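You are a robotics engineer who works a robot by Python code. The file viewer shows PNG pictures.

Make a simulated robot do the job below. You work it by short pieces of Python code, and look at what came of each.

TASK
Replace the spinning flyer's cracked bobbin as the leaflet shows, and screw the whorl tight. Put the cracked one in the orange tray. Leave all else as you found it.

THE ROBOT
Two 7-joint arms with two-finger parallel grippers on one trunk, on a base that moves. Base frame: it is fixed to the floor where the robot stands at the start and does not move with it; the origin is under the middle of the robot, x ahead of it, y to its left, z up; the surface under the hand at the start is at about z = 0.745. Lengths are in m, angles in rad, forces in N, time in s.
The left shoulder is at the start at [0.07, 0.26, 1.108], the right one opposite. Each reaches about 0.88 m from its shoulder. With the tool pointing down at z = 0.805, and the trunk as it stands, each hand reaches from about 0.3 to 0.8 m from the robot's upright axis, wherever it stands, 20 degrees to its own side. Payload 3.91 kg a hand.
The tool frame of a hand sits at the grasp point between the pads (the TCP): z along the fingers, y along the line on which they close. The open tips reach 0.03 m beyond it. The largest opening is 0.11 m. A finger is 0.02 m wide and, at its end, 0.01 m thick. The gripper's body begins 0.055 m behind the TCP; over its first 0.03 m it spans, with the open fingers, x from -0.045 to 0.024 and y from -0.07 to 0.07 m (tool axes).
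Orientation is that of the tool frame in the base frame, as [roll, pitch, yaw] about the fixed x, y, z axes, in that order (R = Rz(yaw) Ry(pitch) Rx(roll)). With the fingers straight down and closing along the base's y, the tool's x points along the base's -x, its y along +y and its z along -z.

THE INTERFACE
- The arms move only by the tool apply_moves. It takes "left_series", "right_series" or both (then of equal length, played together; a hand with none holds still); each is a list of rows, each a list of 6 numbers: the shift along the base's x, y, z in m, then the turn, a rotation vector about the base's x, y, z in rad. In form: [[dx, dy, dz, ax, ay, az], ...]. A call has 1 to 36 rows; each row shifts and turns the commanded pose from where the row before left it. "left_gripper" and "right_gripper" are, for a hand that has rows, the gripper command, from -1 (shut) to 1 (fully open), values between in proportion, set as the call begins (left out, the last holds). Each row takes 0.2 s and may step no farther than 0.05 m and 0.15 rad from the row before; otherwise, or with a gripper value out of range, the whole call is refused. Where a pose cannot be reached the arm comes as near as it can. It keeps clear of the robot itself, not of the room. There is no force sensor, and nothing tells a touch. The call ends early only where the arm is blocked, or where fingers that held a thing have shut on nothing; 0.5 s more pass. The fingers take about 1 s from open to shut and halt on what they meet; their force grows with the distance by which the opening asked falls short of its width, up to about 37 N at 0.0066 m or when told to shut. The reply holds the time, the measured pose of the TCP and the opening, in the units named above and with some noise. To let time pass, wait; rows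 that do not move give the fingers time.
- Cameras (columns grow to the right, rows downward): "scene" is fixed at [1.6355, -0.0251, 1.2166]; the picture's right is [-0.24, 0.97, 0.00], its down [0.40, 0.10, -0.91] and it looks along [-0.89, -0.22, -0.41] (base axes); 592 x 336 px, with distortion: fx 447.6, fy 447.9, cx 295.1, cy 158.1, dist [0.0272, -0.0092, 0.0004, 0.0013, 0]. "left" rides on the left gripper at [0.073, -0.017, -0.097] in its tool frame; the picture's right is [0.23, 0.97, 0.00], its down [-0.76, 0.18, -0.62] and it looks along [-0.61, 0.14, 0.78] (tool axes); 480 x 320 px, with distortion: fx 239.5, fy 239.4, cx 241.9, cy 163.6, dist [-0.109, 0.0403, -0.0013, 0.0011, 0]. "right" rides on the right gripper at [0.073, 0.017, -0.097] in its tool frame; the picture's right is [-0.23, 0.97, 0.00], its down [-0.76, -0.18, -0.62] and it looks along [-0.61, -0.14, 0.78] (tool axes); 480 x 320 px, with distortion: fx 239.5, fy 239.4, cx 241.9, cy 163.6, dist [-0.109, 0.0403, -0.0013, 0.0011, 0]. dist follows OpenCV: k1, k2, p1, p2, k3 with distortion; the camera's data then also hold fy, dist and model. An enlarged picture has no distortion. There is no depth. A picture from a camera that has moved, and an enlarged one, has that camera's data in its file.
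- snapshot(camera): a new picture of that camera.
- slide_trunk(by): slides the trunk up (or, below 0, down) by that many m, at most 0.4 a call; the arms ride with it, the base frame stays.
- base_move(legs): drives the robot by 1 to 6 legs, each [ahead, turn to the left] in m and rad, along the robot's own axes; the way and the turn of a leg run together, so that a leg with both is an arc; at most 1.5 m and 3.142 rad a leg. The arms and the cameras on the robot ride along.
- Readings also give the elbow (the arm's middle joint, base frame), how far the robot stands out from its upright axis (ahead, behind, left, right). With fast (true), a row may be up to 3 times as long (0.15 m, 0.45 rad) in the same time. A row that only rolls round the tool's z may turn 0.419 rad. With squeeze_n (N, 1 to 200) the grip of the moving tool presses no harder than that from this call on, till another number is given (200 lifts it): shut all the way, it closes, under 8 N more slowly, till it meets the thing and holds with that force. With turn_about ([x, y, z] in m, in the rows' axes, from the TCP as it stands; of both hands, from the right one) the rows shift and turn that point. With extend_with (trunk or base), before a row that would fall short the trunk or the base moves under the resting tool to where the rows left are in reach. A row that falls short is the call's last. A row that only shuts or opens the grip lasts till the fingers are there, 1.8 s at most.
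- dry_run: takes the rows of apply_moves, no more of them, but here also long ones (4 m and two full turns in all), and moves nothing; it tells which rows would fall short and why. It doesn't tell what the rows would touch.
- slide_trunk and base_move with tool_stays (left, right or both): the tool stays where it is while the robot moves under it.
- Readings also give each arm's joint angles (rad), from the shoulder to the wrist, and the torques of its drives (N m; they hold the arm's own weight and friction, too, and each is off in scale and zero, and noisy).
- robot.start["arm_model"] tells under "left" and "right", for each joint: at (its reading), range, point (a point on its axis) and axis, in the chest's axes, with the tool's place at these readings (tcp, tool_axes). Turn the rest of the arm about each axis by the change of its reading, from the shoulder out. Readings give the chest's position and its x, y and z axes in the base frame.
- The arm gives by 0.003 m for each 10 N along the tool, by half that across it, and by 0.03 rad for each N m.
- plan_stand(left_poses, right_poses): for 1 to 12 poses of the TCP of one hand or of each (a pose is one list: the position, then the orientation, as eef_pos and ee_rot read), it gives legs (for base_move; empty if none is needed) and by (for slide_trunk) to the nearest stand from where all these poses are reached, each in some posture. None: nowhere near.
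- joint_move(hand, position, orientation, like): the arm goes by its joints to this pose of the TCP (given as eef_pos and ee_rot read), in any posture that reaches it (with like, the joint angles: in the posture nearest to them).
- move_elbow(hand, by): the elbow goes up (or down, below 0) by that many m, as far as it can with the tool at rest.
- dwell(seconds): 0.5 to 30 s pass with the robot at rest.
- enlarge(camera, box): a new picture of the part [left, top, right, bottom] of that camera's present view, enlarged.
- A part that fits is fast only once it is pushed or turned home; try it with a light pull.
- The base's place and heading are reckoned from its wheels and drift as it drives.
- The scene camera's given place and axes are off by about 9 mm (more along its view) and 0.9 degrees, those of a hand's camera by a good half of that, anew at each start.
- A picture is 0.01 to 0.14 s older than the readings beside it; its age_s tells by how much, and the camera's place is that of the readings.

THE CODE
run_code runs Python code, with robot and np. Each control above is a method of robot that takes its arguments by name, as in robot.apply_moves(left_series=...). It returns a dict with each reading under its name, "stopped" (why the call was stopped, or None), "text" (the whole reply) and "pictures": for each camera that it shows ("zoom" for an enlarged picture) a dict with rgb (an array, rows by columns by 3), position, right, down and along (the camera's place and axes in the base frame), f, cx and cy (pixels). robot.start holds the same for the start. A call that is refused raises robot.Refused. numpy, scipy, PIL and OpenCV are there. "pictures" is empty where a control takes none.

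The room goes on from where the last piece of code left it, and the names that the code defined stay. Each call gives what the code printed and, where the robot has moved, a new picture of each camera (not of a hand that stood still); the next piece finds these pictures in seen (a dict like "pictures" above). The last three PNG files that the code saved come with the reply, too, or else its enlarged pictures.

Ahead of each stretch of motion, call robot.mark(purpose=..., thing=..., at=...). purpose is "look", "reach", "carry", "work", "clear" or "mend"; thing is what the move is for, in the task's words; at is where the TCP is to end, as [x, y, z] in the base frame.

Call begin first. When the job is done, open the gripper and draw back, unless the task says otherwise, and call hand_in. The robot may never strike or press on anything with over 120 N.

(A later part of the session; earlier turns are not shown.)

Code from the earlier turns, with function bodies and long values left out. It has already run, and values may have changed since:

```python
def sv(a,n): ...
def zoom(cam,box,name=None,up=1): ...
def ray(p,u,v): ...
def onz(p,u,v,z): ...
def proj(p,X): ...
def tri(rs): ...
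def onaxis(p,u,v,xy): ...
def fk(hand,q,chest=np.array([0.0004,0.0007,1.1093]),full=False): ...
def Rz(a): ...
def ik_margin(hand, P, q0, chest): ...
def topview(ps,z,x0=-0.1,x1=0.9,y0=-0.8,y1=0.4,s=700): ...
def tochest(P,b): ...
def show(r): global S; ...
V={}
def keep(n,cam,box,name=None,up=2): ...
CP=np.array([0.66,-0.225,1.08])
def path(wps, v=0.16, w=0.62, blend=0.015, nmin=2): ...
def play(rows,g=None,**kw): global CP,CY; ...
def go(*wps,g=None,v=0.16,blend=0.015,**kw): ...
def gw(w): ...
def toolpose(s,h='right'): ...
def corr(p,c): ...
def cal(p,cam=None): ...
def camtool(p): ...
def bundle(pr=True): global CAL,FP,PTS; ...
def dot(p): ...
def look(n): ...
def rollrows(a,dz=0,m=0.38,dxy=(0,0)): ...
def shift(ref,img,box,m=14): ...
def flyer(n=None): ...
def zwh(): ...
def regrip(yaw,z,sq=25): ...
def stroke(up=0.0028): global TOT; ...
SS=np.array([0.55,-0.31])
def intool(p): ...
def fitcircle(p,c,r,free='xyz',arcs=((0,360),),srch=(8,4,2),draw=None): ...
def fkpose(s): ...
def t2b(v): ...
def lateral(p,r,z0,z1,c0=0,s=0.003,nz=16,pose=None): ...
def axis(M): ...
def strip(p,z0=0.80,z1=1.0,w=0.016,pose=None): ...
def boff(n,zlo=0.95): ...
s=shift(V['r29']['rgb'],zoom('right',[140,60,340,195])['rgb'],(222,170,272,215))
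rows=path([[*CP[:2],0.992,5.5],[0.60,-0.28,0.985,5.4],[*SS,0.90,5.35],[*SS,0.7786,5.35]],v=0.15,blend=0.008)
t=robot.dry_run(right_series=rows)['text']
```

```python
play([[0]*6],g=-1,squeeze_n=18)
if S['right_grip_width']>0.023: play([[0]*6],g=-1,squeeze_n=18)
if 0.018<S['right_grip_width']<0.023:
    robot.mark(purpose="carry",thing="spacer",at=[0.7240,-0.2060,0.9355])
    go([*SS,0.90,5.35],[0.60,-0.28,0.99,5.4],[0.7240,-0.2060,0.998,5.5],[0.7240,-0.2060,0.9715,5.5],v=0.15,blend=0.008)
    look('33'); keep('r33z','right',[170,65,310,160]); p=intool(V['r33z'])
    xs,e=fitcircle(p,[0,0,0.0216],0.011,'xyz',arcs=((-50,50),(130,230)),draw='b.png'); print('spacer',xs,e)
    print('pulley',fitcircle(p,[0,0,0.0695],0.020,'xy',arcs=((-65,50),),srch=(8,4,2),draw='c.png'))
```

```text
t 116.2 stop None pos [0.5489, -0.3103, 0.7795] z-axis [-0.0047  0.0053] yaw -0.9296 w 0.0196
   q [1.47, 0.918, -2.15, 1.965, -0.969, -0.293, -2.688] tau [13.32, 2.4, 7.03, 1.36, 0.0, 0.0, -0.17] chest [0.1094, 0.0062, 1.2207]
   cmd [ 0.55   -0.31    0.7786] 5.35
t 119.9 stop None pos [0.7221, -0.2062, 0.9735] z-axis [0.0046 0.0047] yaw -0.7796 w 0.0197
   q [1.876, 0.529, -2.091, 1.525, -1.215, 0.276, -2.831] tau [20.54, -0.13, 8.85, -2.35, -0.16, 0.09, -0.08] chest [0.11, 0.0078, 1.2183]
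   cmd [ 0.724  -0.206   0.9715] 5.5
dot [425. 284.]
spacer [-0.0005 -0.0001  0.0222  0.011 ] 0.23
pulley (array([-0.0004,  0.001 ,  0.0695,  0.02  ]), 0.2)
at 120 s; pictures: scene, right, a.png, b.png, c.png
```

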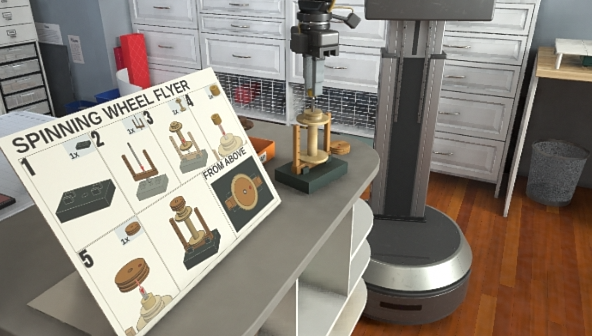

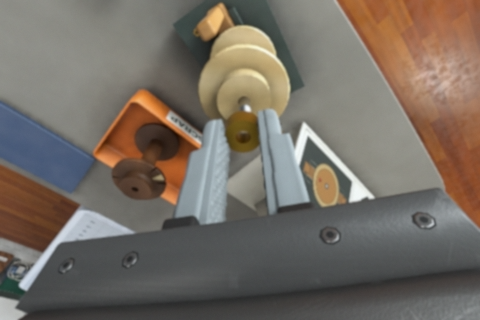

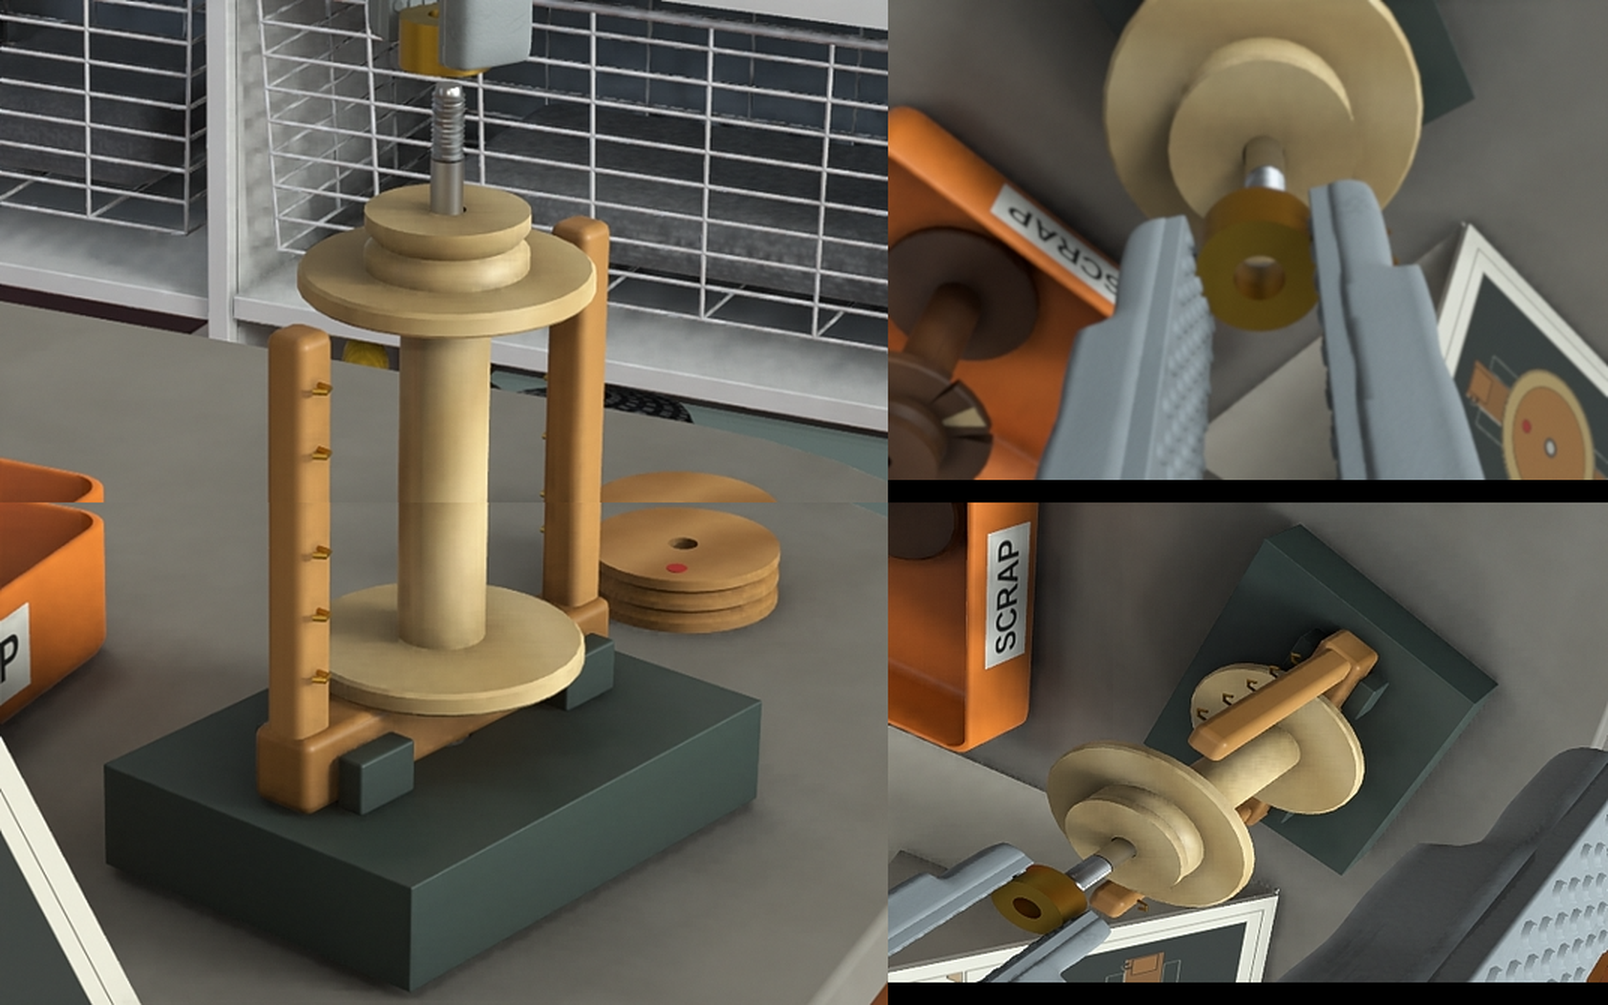

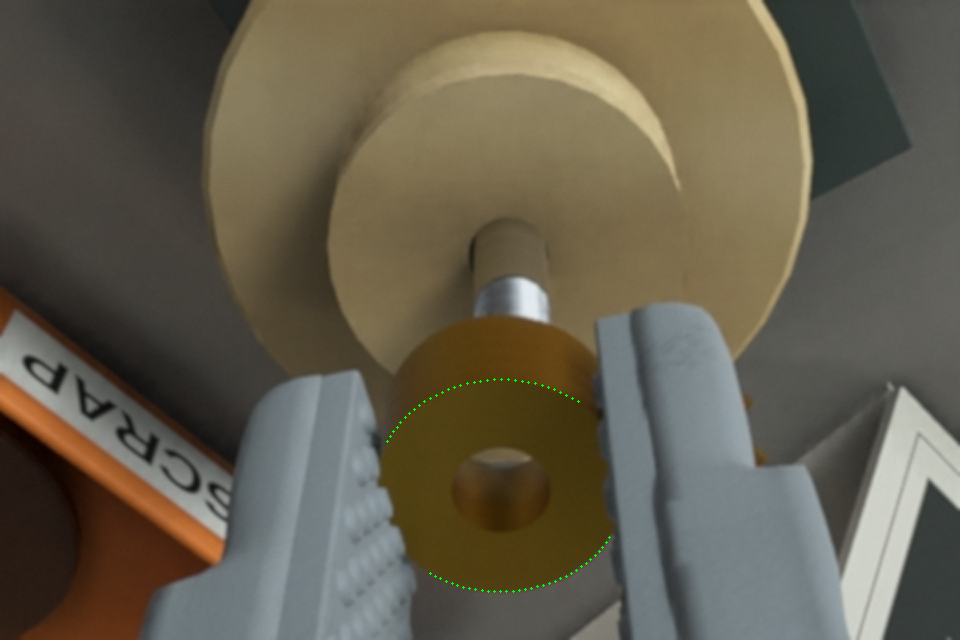

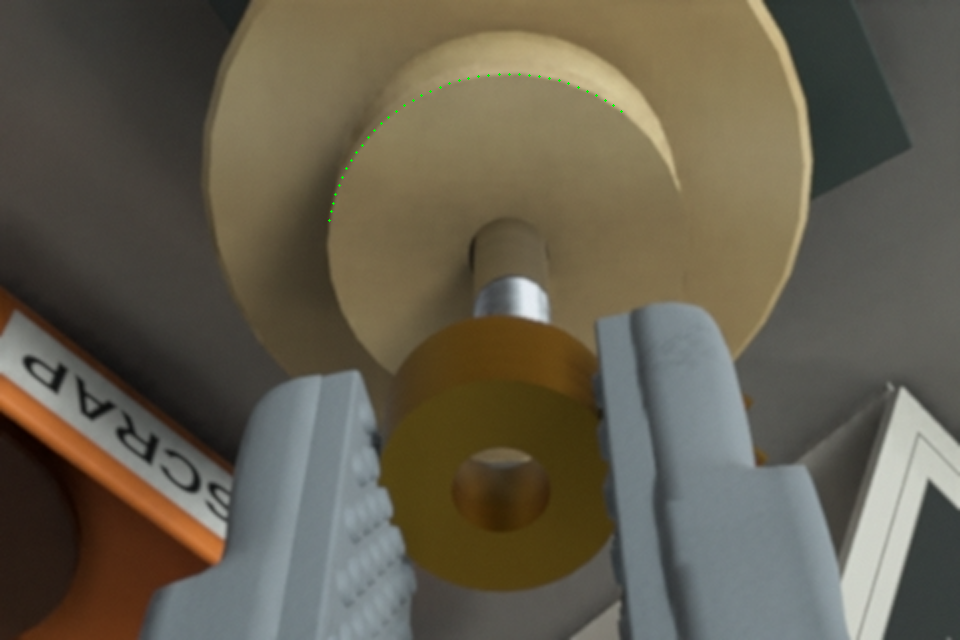

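```python
print(fitcircle(p,[0,0.001,0.0695],0.020,'xyz',arcs=((-125,60),),srch=(4,2)))
go([CP[0]+0.0008,CP[1]+0.0011,0.9675,5.5],v=0.02)
look('34'); keep('r34z','right',[170,65,310,160]); p=intool(V['r34z'])
print('pulley',fitcircle(p,[0,0,0.0665],0.020,'xyz',arcs=((-125,60),),srch=(8,4,2),draw='c.png'))
keep('l34t','left',[0,85,85,165])
sv(np.hstack([strip(V['s34'],0.89,0.97),strip(V['l34t'],0.89,0.97,pose=V['l28t']),strip(V['r34z'],0.89,0.97)]),'b.png')
```

```text
(array([-0.0005,  0.0009,  0.0698,  0.02  ]), 0.08)
t 120.7 stop None pos [0.7255, -0.2055, 0.9691] z-axis [0.0046 0.0047] yaw -0.7796 w 0.0197
   q [1.868, 0.524, -2.093, 1.515, -1.21, 0.274, -2.834] tau [19.77, -1.4, 7.79, -2.59, 0.08, 0.03, -0.14] chest [0.1098, 0.0075, 1.2183]
   cmd [ 0.7248 -0.2049  0.9675] 5.5
dot None
pulley (array([-0.0002, -0.0009,  0.0666,  0.02  ]), 0.2)
at 121 s; pictures: scene, right, a.png, c.png, b.png
```

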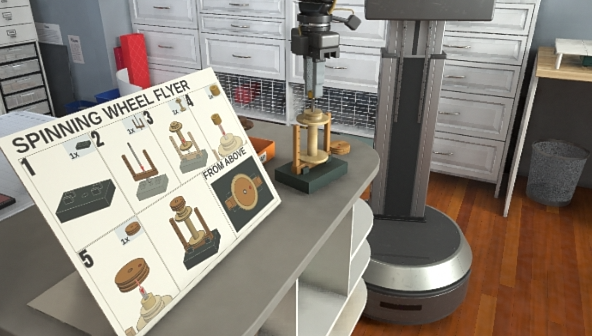

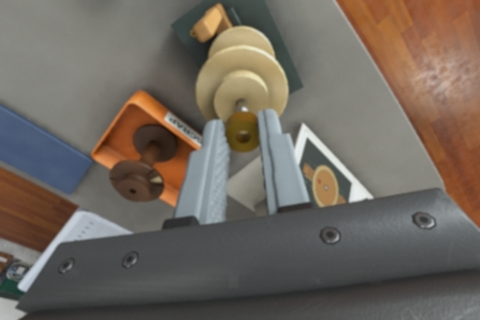

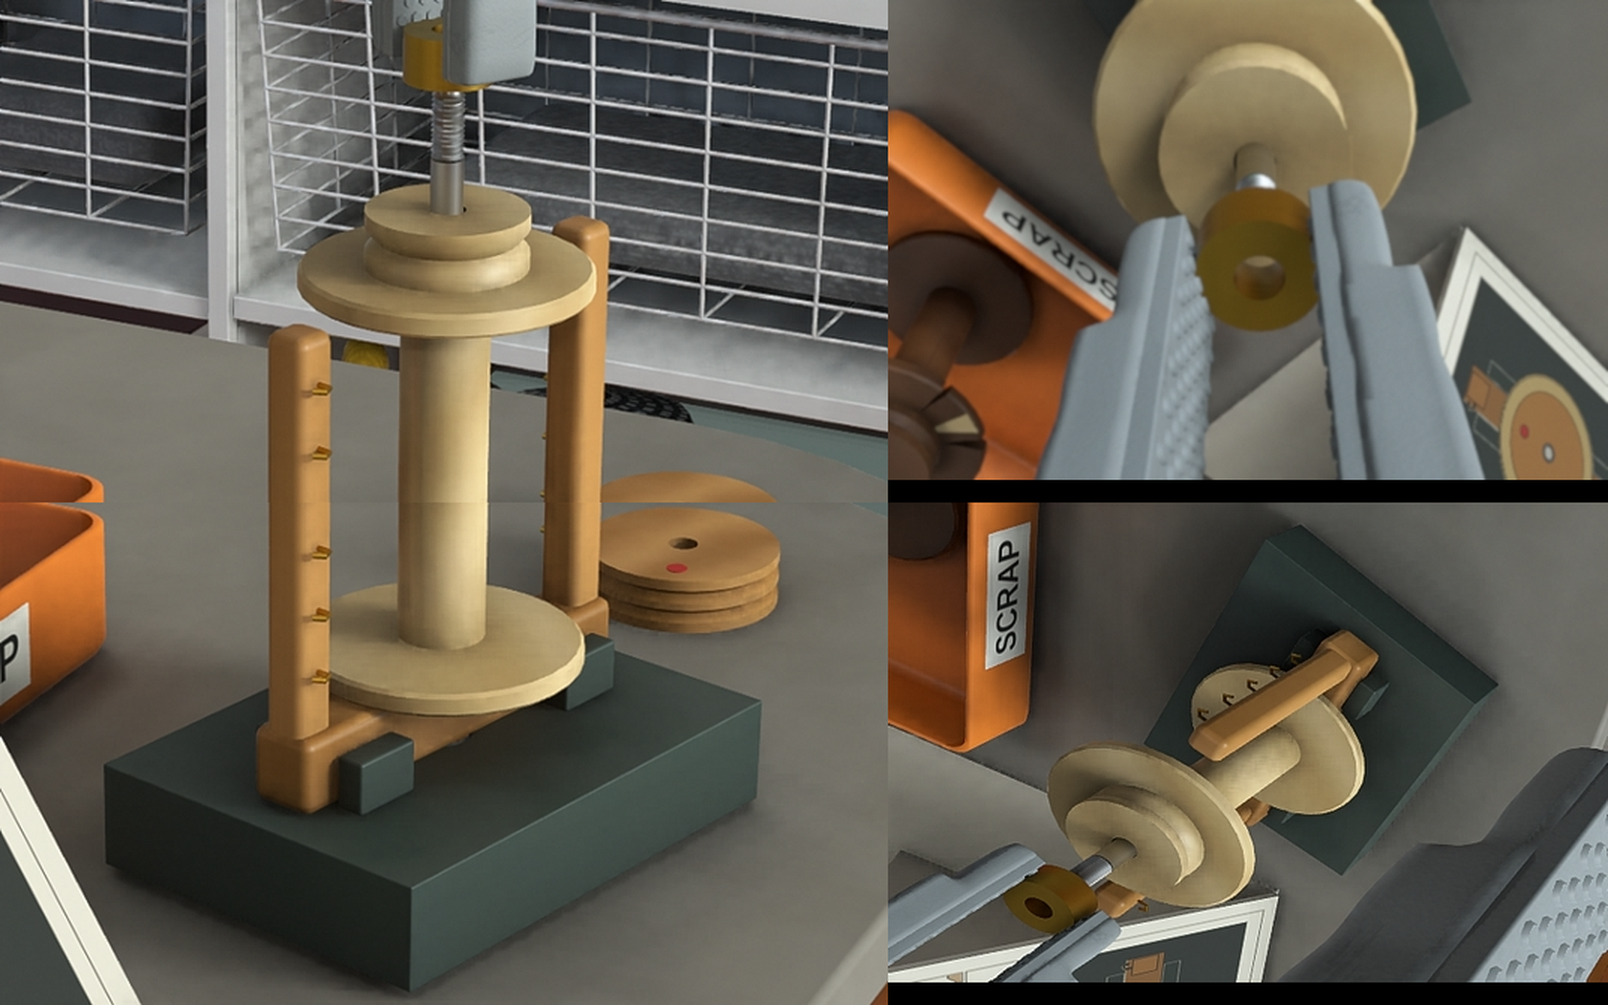

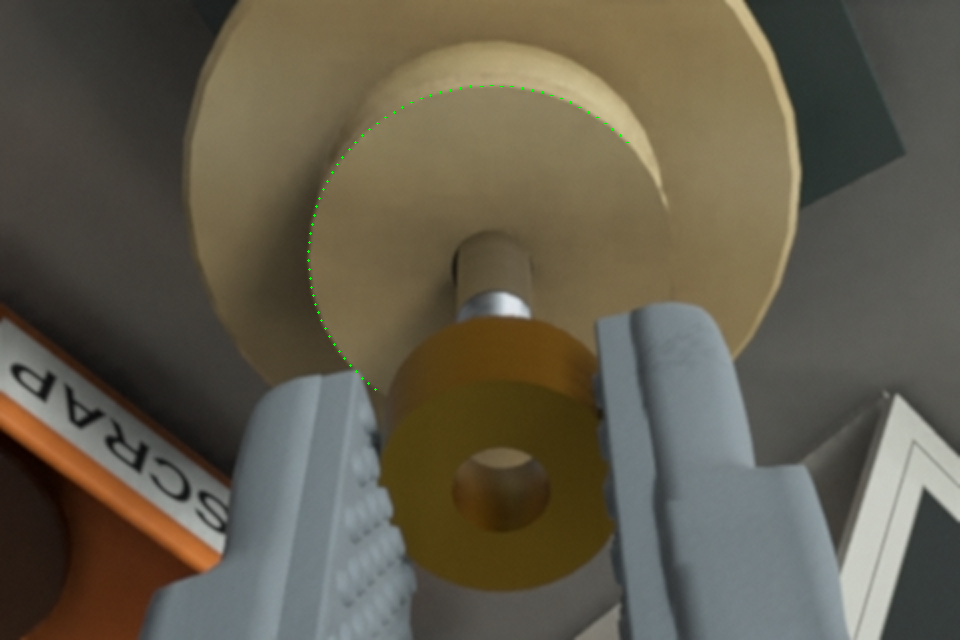

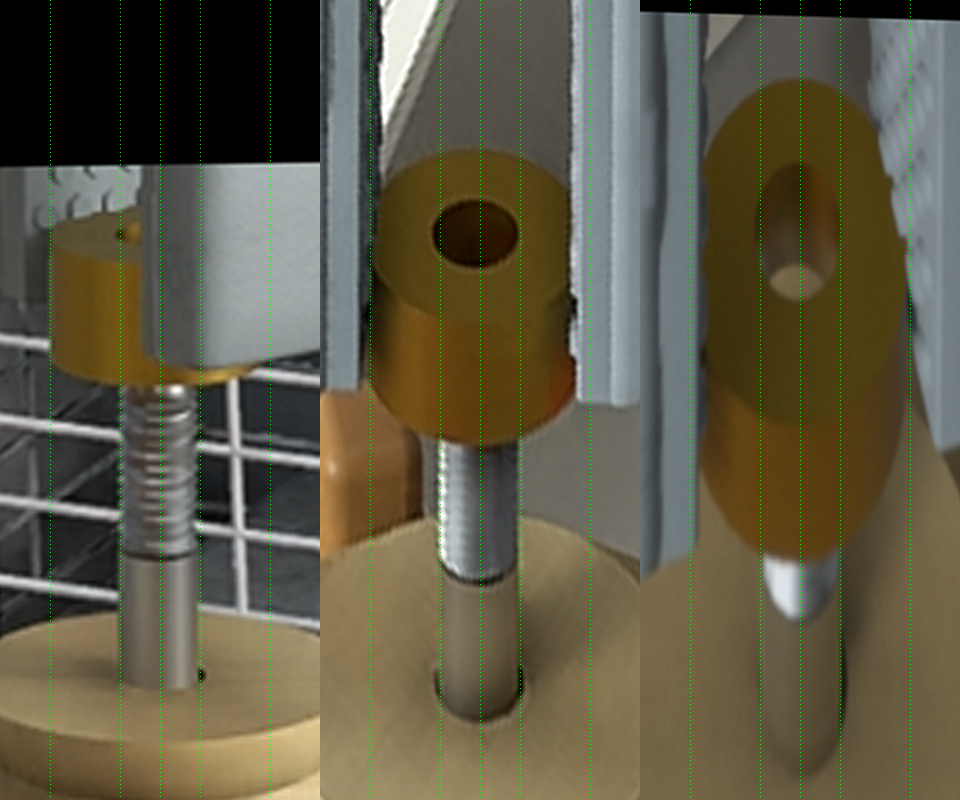

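```python
play([[-0.0004,-0.0001,-0.001,0,0,0],[0,0,-0.002,0,0,0],[0,0,-0.002,0,0,0],[0,0,-0.002,0,0,0]])
keep('r35z','right',[170,65,310,160]); s=shift(V['r34z']['rgb'],V['r35z']['rgb'],(205,255,295,302)); print(s); flyer()
x,e=fitcircle(intool(V['r35z']),[0,-0.0005,0.0598],0.020,'xyz',arcs=((-110,60),),srch=(8,4,2),draw='b.png'); print(x,e)
if abs(s[1])<2 and S['right_eef_pos'][2]<0.9635:
    go([CP[0],CP[1]-0.0003,0.9355,5.5],v=0.04)
look('36'); flyer('36')
```

```text
t 121.8 stop None pos [0.7234, -0.2052, 0.9594] z-axis [0.0032 0.0033] yaw -0.7806 w 0.0197
   q [1.85, 0.522, -2.094, 1.513, -1.199, 0.262, -2.831] tau [19.9, -0.47, 8.32, -1.58, 0.04, -0.06, -0.11] chest [0.1099, 0.0075, 1.2183]
   cmd [ 0.7244 -0.205   0.9605] 5.5
(-0.5, 0.5, 0.95)
flyer side/up mm -0.09 0.09 0.99 stand px (0.0, 0.0, 0.99) (0.0, 0.0, 0.99)
[-0.0011 -0.0006  0.0576  0.02  ] 0.24
t 123.3 stop None pos [0.7241, -0.2061, 0.9366] z-axis [-0.001   0.0018] yaw -0.7806 w 0.0197
   q [1.817, 0.51, -2.133, 1.496, -1.145, 0.246, -2.831] tau [20.7, -0.1, 8.2, -2.18, -0.03, -0.06, -0.07] chest [0.1091, 0.0074, 1.2182]
   cmd [ 0.7244 -0.2053  0.9355] 5.5
dot None
flyer side/up mm -0.61 -0.0 0.98 stand px (0.0, 0.0, 0.99) (0.0, 0.0, 0.99)
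at 123 s; pictures: scene, right, b.png, a.png
```

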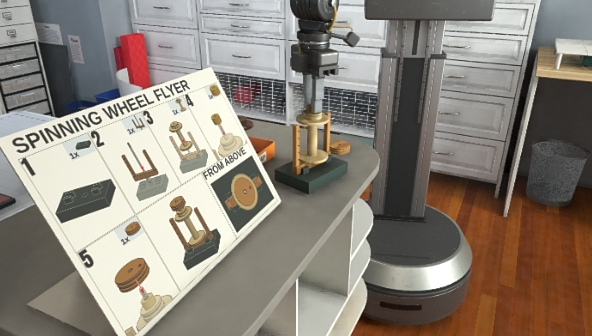

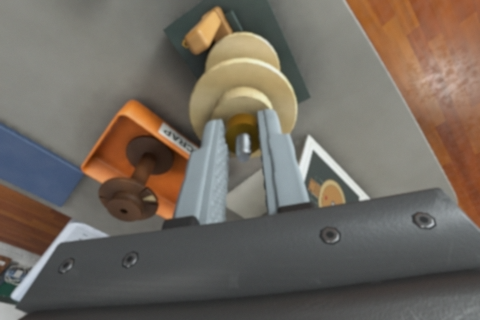

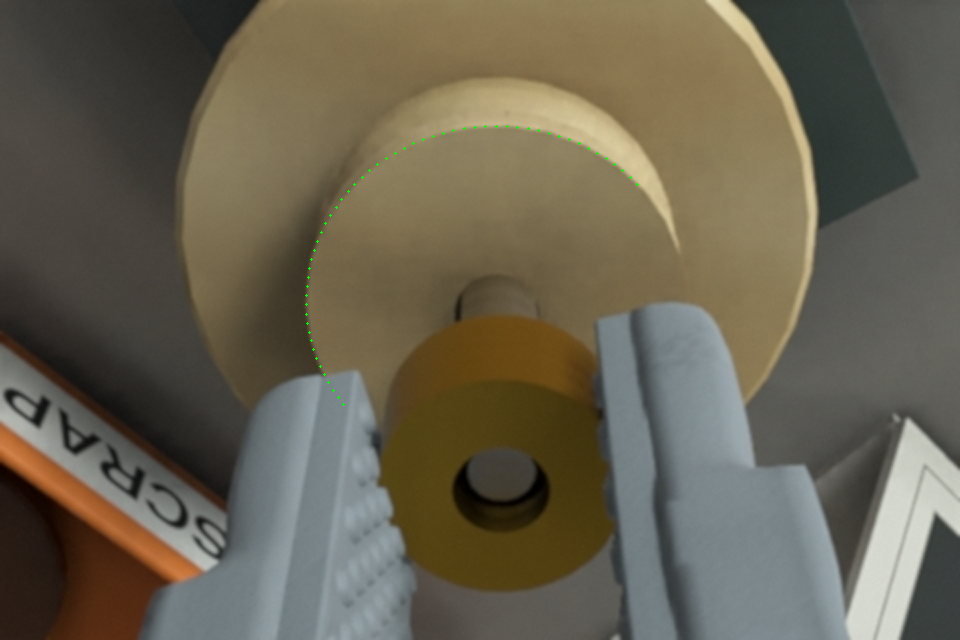

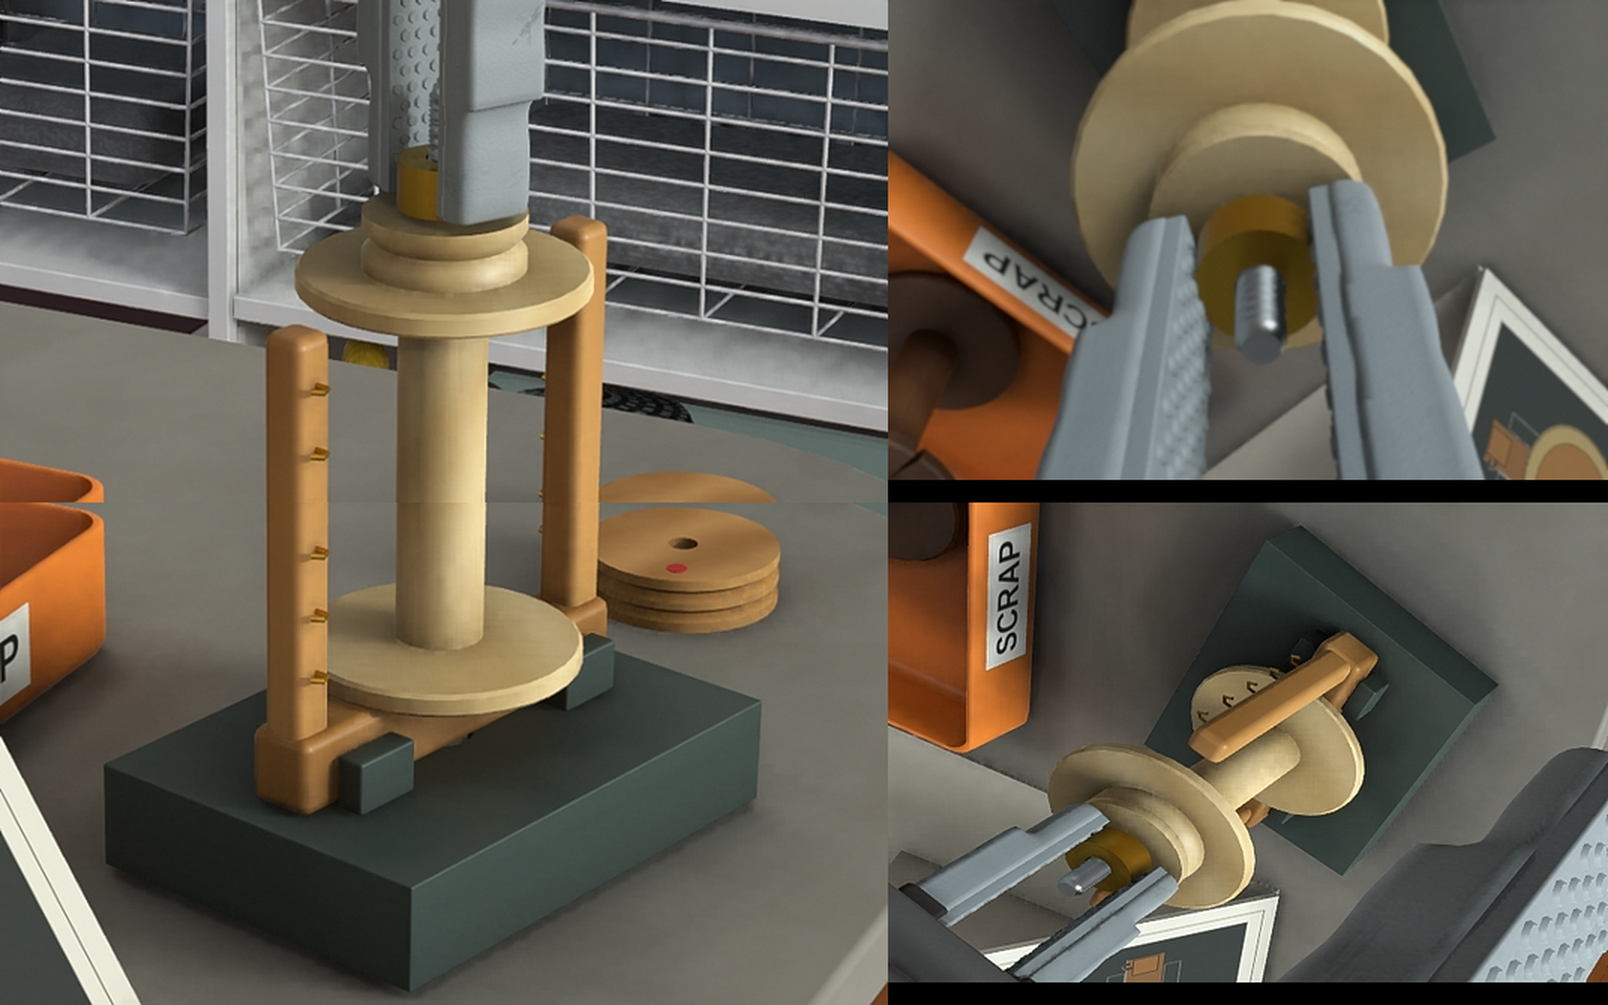

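```python
robot.mark(purpose="clear",thing="spacer",at=[*CP[:2],0.99])
play([[0]*6],g=gw(0.036))
robot.mark(purpose="reach",thing="whorl",at=[0.5545,-0.170,0.7778])
rows=path([[*CP[:2],0.992,5.5],[0.60,-0.18,0.985,5.6],[0.5545,-0.170,0.90,5.6],[0.5545,-0.170,0.7778,5.6]],v=0.15,blend=0.008)
t=robot.dry_run(right_series=rows)['text']; print(t)
if 'every' in t:
    play(rows,g=gw(0.072))
    look('37'); flyer('37'); keep('l37t','left',[0,85,85,165])
    print(fitcircle(intool(V['r37']),[0,0,0.017],0.028,srch=(12,6,3),draw='b.png'))
    sv(np.hstack([strip(V['s14'],0.87,0.95),strip(V['s37'],0.87,0.95),strip(V['l37t'],0.87,0.95,pose=V['l28t'])]),'c.png')
```

```text
t 124.2 stop None pos [0.7248, -0.2064, 0.9365] z-axis [0.0004 0.0004] yaw -0.7806 w 0.0356
   q [1.817, 0.511, -2.133, 1.497, -1.145, 0.244, -2.831] tau [19.86, -0.81, 7.98, -2.3, -0.09, 0.02, -0.1] chest [0.1093, 0.0072, 1.2183]
   cmd [ 0.7244 -0.2053  0.9355] 5.5
every row is in reach
t 127.7 stop None pos [0.5549, -0.171, 0.776] z-axis [-0.0007 -0.004 ] yaw -0.6816 w 0.0715
   q [1.477, 0.524, -2.155, 1.941, -1.002, -0.291, -2.55] tau [16.49, 1.23, 7.54, 1.02, 0.02, -0.08, -0.11] chest [0.1091, 0.0072, 1.2187]
   cmd [ 0.5545 -0.17    0.7778] 5.6
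dot [306.9329 225.9094]
flyer side/up mm -0.52 -0.0 0.99 stand px (0.0, 0.0, 0.96) (0.0, 0.25, 0.99)
(array([ 0.0021, -0.0003,  0.0163,  0.028 ]), 0.22)
at 128 s; pictures: scene, right, a.png, b.png, c.png
```

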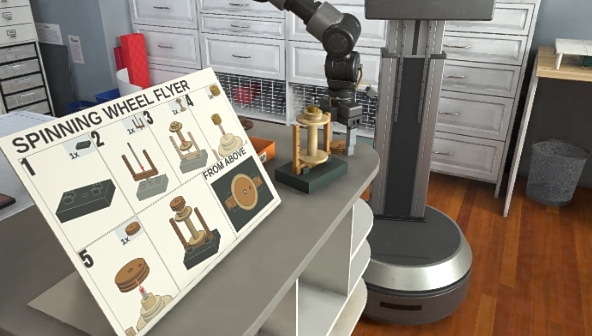

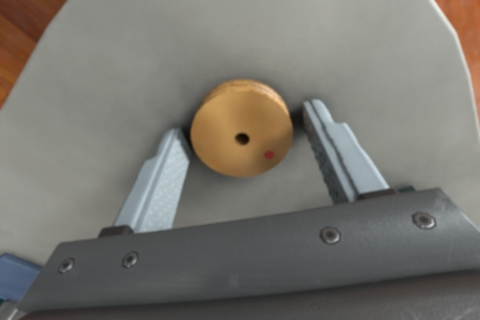

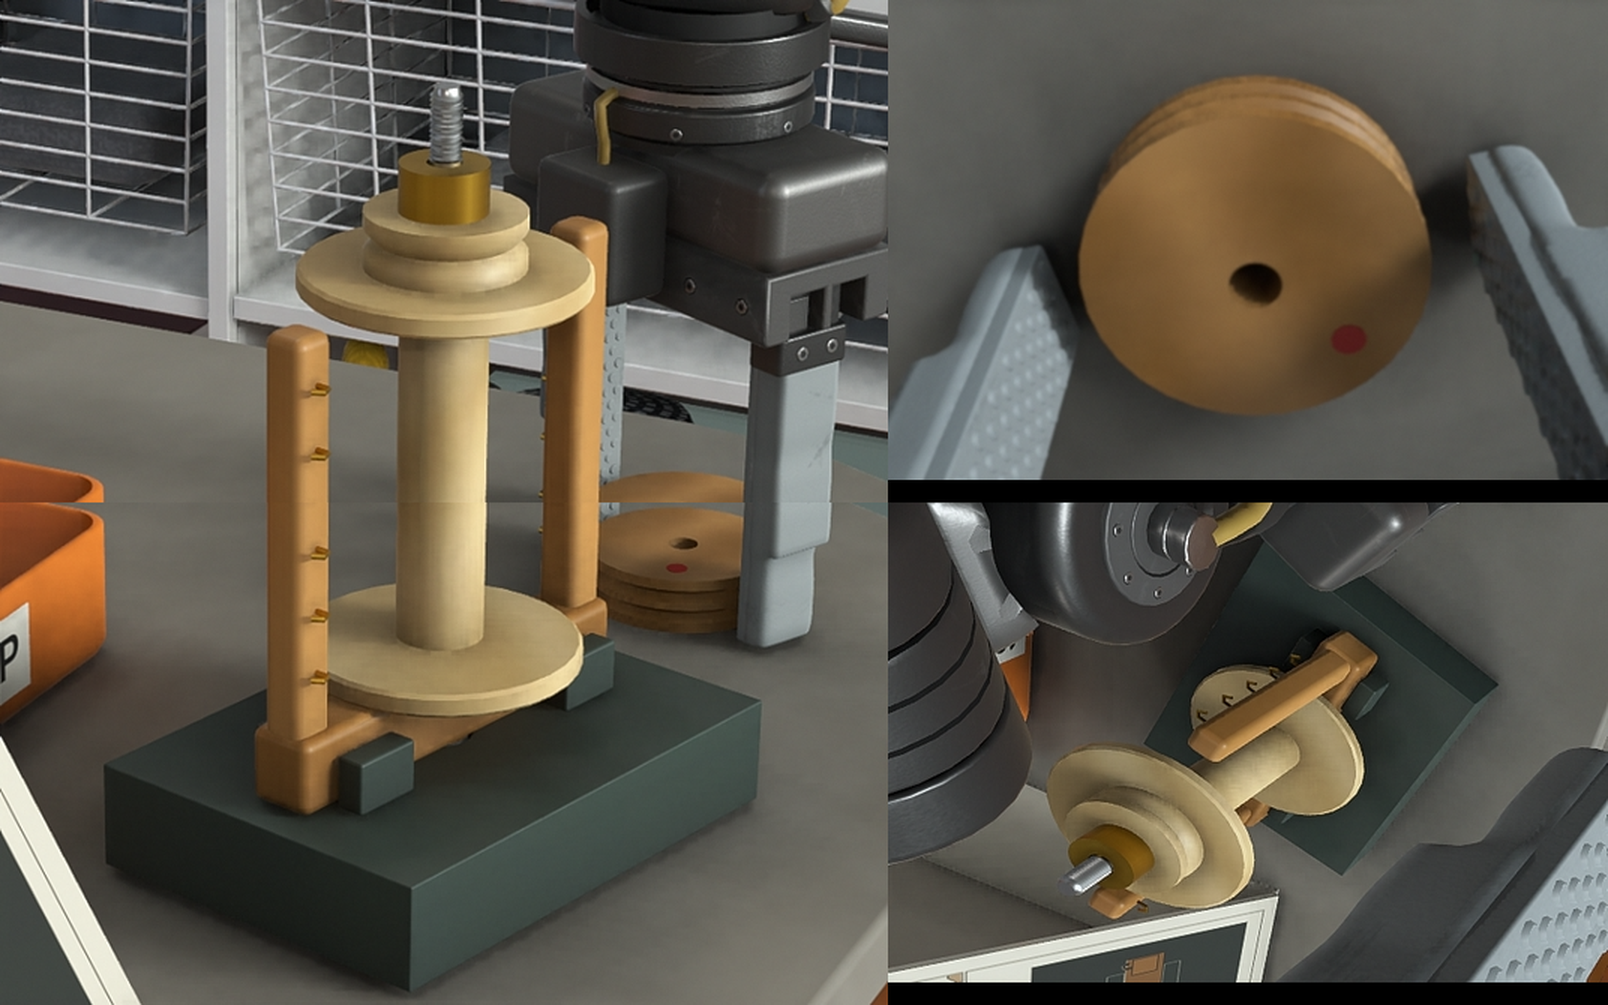

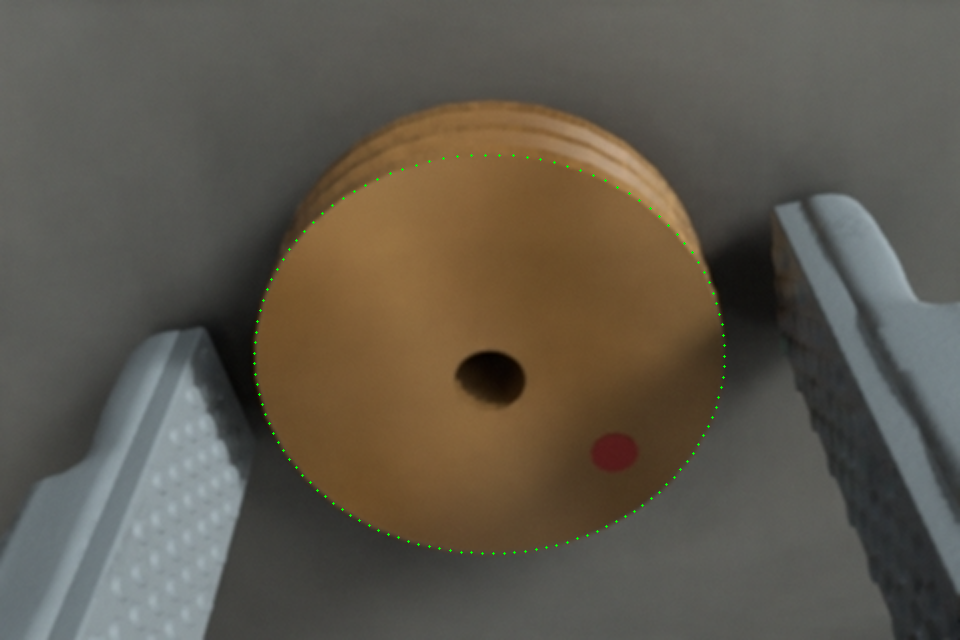

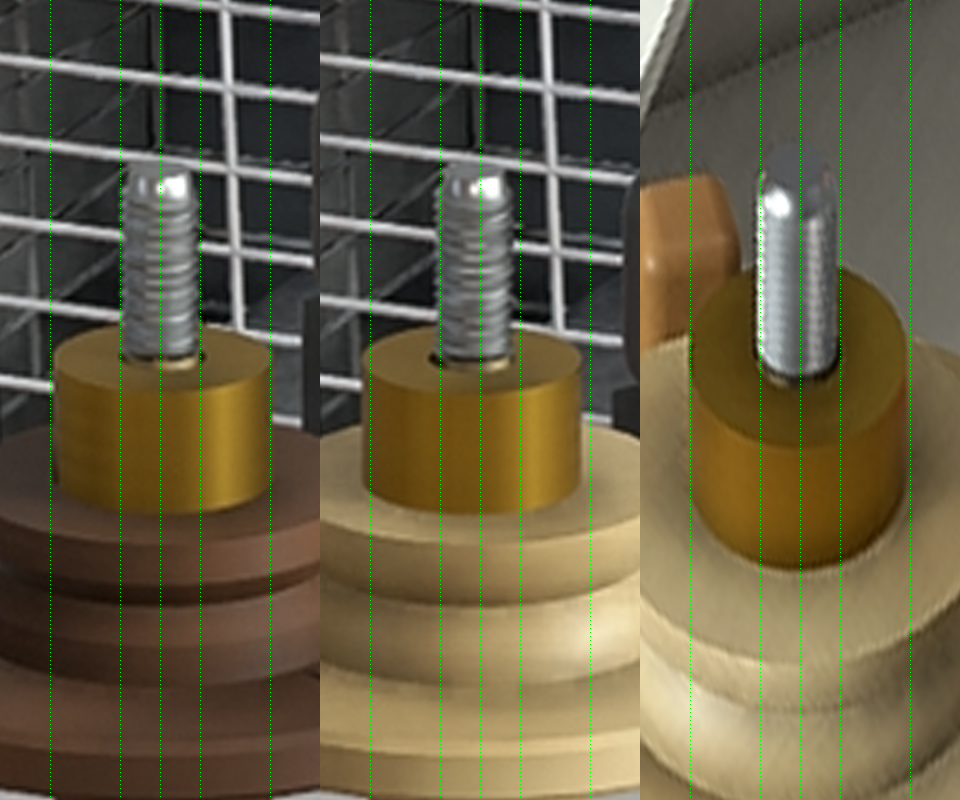

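```python
play([[*t2b([0.0018,-0.0001,0]),0,0,0]],g=gw(0.063))
keep('r38','right',[140,60,340,195]); x,e=fitcircle(intool(V['r38']),[0.0005,0,0.0165],0.028,srch=(8,4,2),arcs=((-60,60),(120,240))); print(x,e)
if abs(x[0]-0.0002)<0.0012:
    play([[0]*6],g=-1,squeeze_n=25)
    if 0.05<S['right_grip_width']<0.057:
        robot.mark(purpose="carry",thing="whorl",at=[0.7247,-0.2058,0.952])
        go([*CP[:2],0.90,5.6],[0.60,-0.18,0.99,5.6],[0.7247,-0.2058,0.998,5.6],[0.7247,-0.2058,0.969,5.6],v=0.15,blend=0.008)
        look('39'); keep('l39t','left',[0,85,85,165]); keep('r39w','right',[140,25,340,180]); keep('s39m','scene',[275,70,350,126])
        print(fitcircle(intool(V['r39']),[0.0005,0,0.0165],0.028,arcs=((-50,50),(125,235))))
        sv(np.hstack([strip(V['s39m'],0.89,0.97),strip(V['l39t'],0.89,0.97,pose=V['l28t']),strip(V['l37t'],0.89,0.97,pose=V['l28t'])]),'b.png')
```

```text
t 128.6 stop None pos [0.5534, -0.1691, 0.7771] z-axis [-0.0007 -0.004 ] yaw -0.6816 w 0.0626
   q [1.477, 0.52, -2.154, 1.95, -1.005, -0.297, -2.539] tau [16.44, 0.99, 7.41, 1.37, -0.06, 0.04, -0.13] chest [0.1091, 0.0072, 1.2187]
   cmd [ 0.553  -0.1689  0.7778] 5.6
[-0.0007  0.0002  0.017   0.028 ] 0.16
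t 129.8 stop None pos [0.5537, -0.1704, 0.7769] z-axis [-0.0007 -0.004 ] yaw -0.6816 w 0.0534
   q [1.478, 0.522, -2.154, 1.948, -1.005, -0.293, -2.543] tau [16.2, 1.13, 7.13, 1.05, 0.08, 0.03, -0.14] chest [0.109, 0.0072, 1.2187]
   cmd [ 0.553  -0.1689  0.7778] 5.6
t 133.2 stop None pos [0.7277, -0.2061, 0.9708] z-axis [-0.002  -0.0056] yaw -0.6816 w 0.0534
   q [1.885, 0.506, -2.126, 1.501, -1.196, 0.298, -2.934] tau [20.47, -0.5, 8.49, -2.52, 0.02, -0.08, -0.09] chest [0.1102, 0.0082, 1.2167]
   cmd [ 0.7247 -0.2058  0.969 ] 5.6
dot [304.8312 235.7403]
(array([-0.0006, -0.0002,  0.0168,  0.028 ]), 0.23)
at 133 s; pictures: scene, right, a.png, b.png
```

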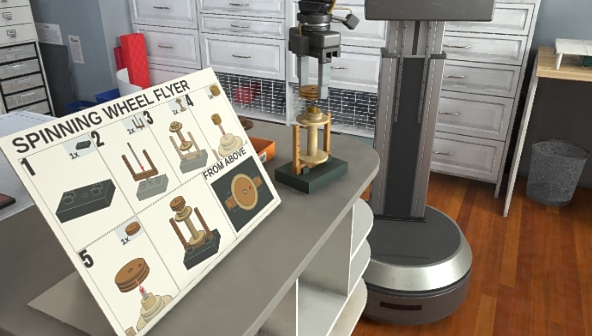

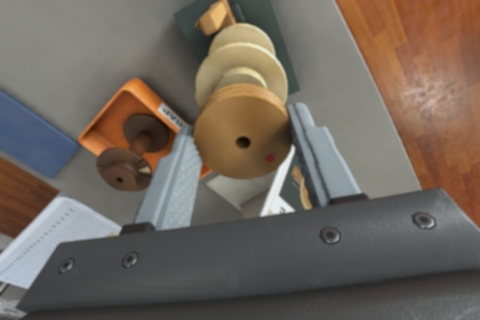

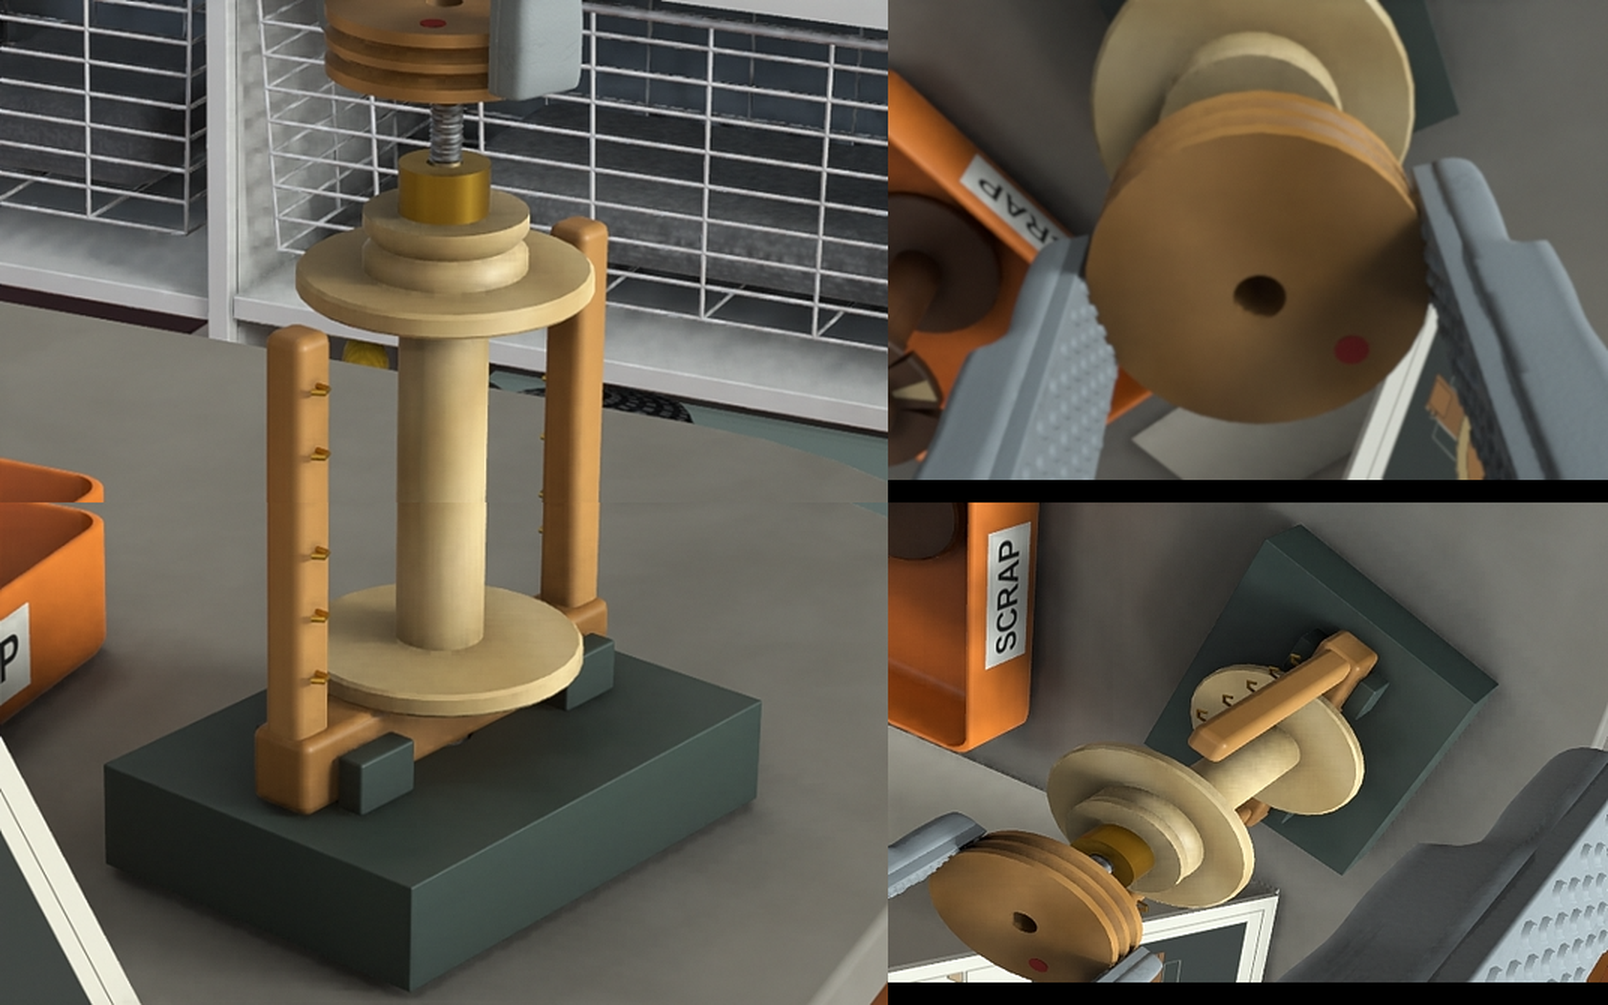

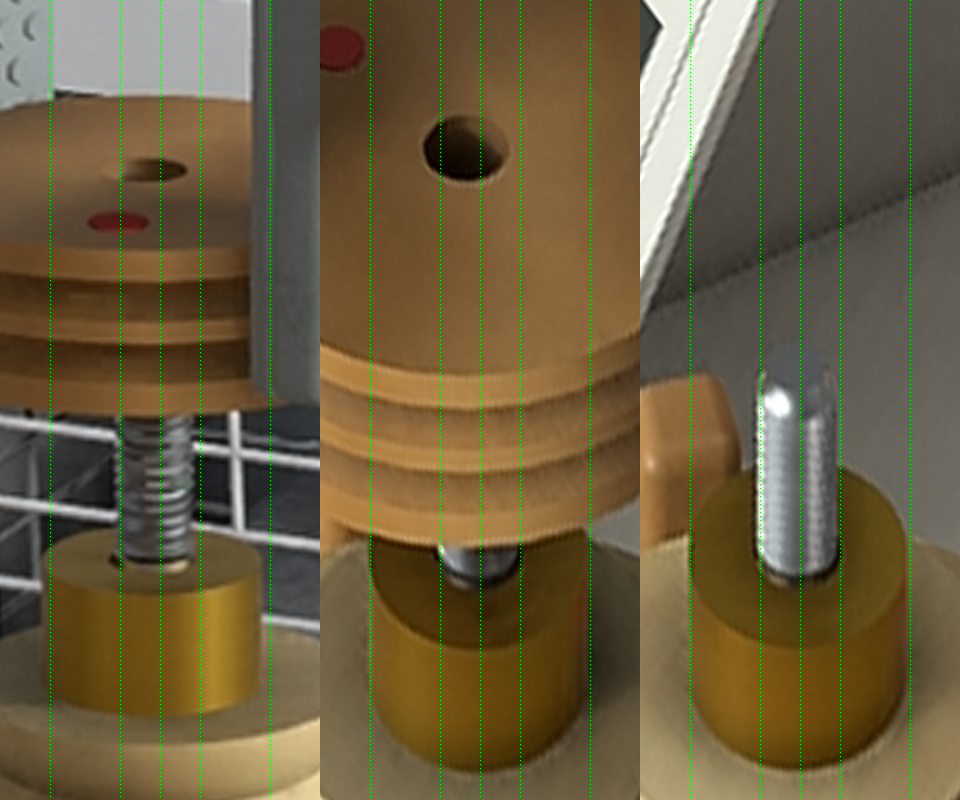

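```python
def wstrip(n):
    keep('l%st'%n,'left',[0,85,85,165]); keep('s%sm'%n,'scene',[275,70,350,126])
    sh=shift(V['l37t']['rgb'],V['l%st'%n]['rgb'],(330,130,400,190),m=6); print(sh); pl=dict(V['l%st'%n]); pl['cx']+=sh[0]; pl['cy']+=sh[1]
    sv(np.hstack([strip(V['s%sm'%n],0.89,0.97),strip(pl,0.89,0.97,pose=V['l28t']),strip(V['l37t'],0.89,0.97,pose=V['l28t'])]),'b.png')
go([CP[0]-0.0014,CP[1]+0.0003,0.967,5.58],v=0.02); wstrip('40')
```

```text
t 133.9 stop None pos [0.7248, -0.2067, 0.9676] z-axis [-0.0009 -0.0026] yaw -0.7016 w 0.0534
   q [1.88, 0.51, -2.121, 1.511, -1.196, 0.291, -2.909] tau [20.24, -1.35, 8.45, -2.81, 0.02, 0.08, -0.12] chest [0.1102, 0.0082, 1.2167]
   cmd [ 0.7233 -0.2055  0.967 ] 5.58
(0.0, 0.0, 1.0)
at 134 s; pictures: scene, b.png
```

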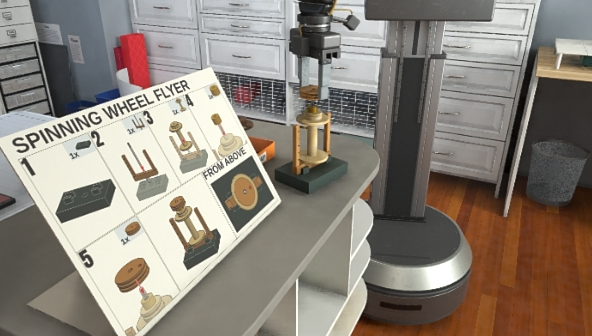

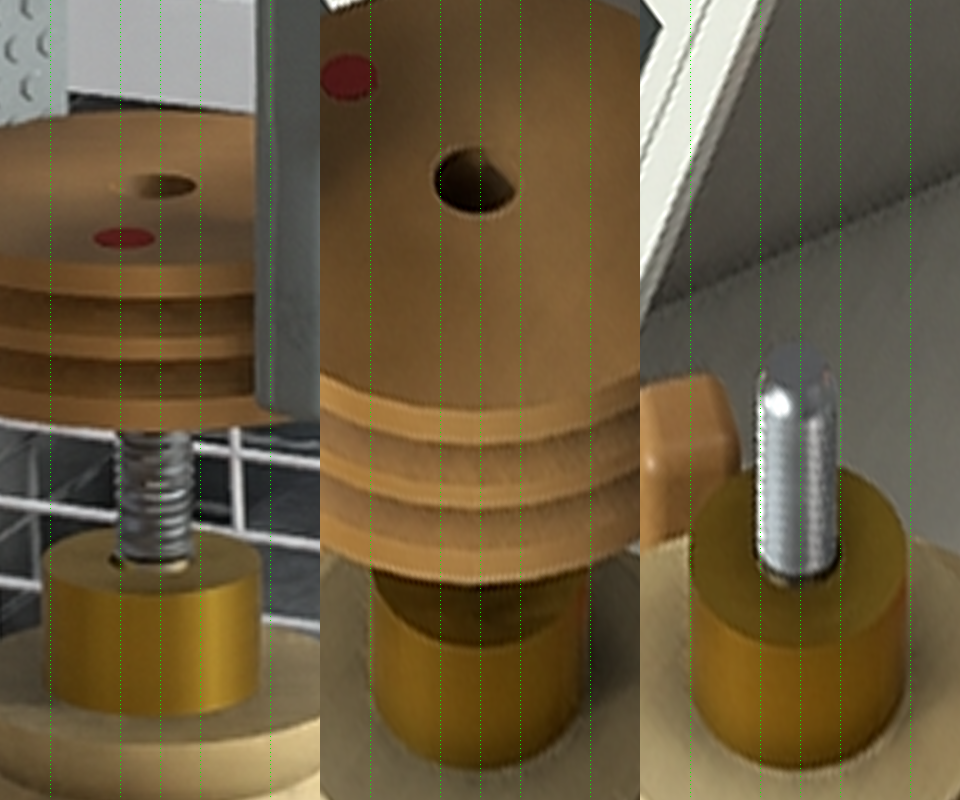

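```python
go([*CP[:2],0.960,5.58],v=0.015)
wstrip('41'); s=shift(V['s40m']['rgb'],V['s41m']['rgb'],(240,100,320,165),m=28); print(s, s[1]*0.365)
if s[1]*0.365>5.5:
    go([*CP[:2],0.9505,5.58],v=0.02)
    wstrip('42'); print(shift(V['s40m']['rgb'],V['s42m']['rgb'],(240,100,320,165),m=55)[1]*0.365)
look('42'); flyer('42')
```

```text
t 135.2 stop None pos [0.725, -0.205, 0.9619] z-axis [-0.0008 -0.004 ] yaw -0.7006 w 0.0534
   q [1.868, 0.511, -2.122, 1.513, -1.187, 0.278, -2.906] tau [19.9, -0.23, 8.54, -1.95, -0.04, 0.12, -0.04] chest [0.1102, 0.0082, 1.2167]
   cmd [ 0.7233 -0.2055  0.96  ] 5.58
(0.0, 0.0, 1.0)
(1.0, 19.25, 0.99) 7.02625
t 136.3 stop None pos [0.7238, -0.2056, 0.9527] z-axis [-0.0023 -0.0027] yaw -0.7006 w 0.0534
   q [1.85, 0.51, -2.124, 1.508, -1.176, 0.269, -2.906] tau [17.17, -1.18, 6.82, -1.46, 0.03, 0.24, -0.09] chest [0.1099, 0.0082, 1.2168]
   cmd [ 0.7233 -0.2055  0.9505] 5.58
(0.25, 0.0, 1.0)
15.421249999999999
dot [309.35 237.7 ]
flyer side/up mm 0.17 0.46 0.97 stand px (0.0, 0.0, 0.99) (0.0, 0.0, 0.99)
at 136 s; pictures: scene, right, b.png, a.png
```

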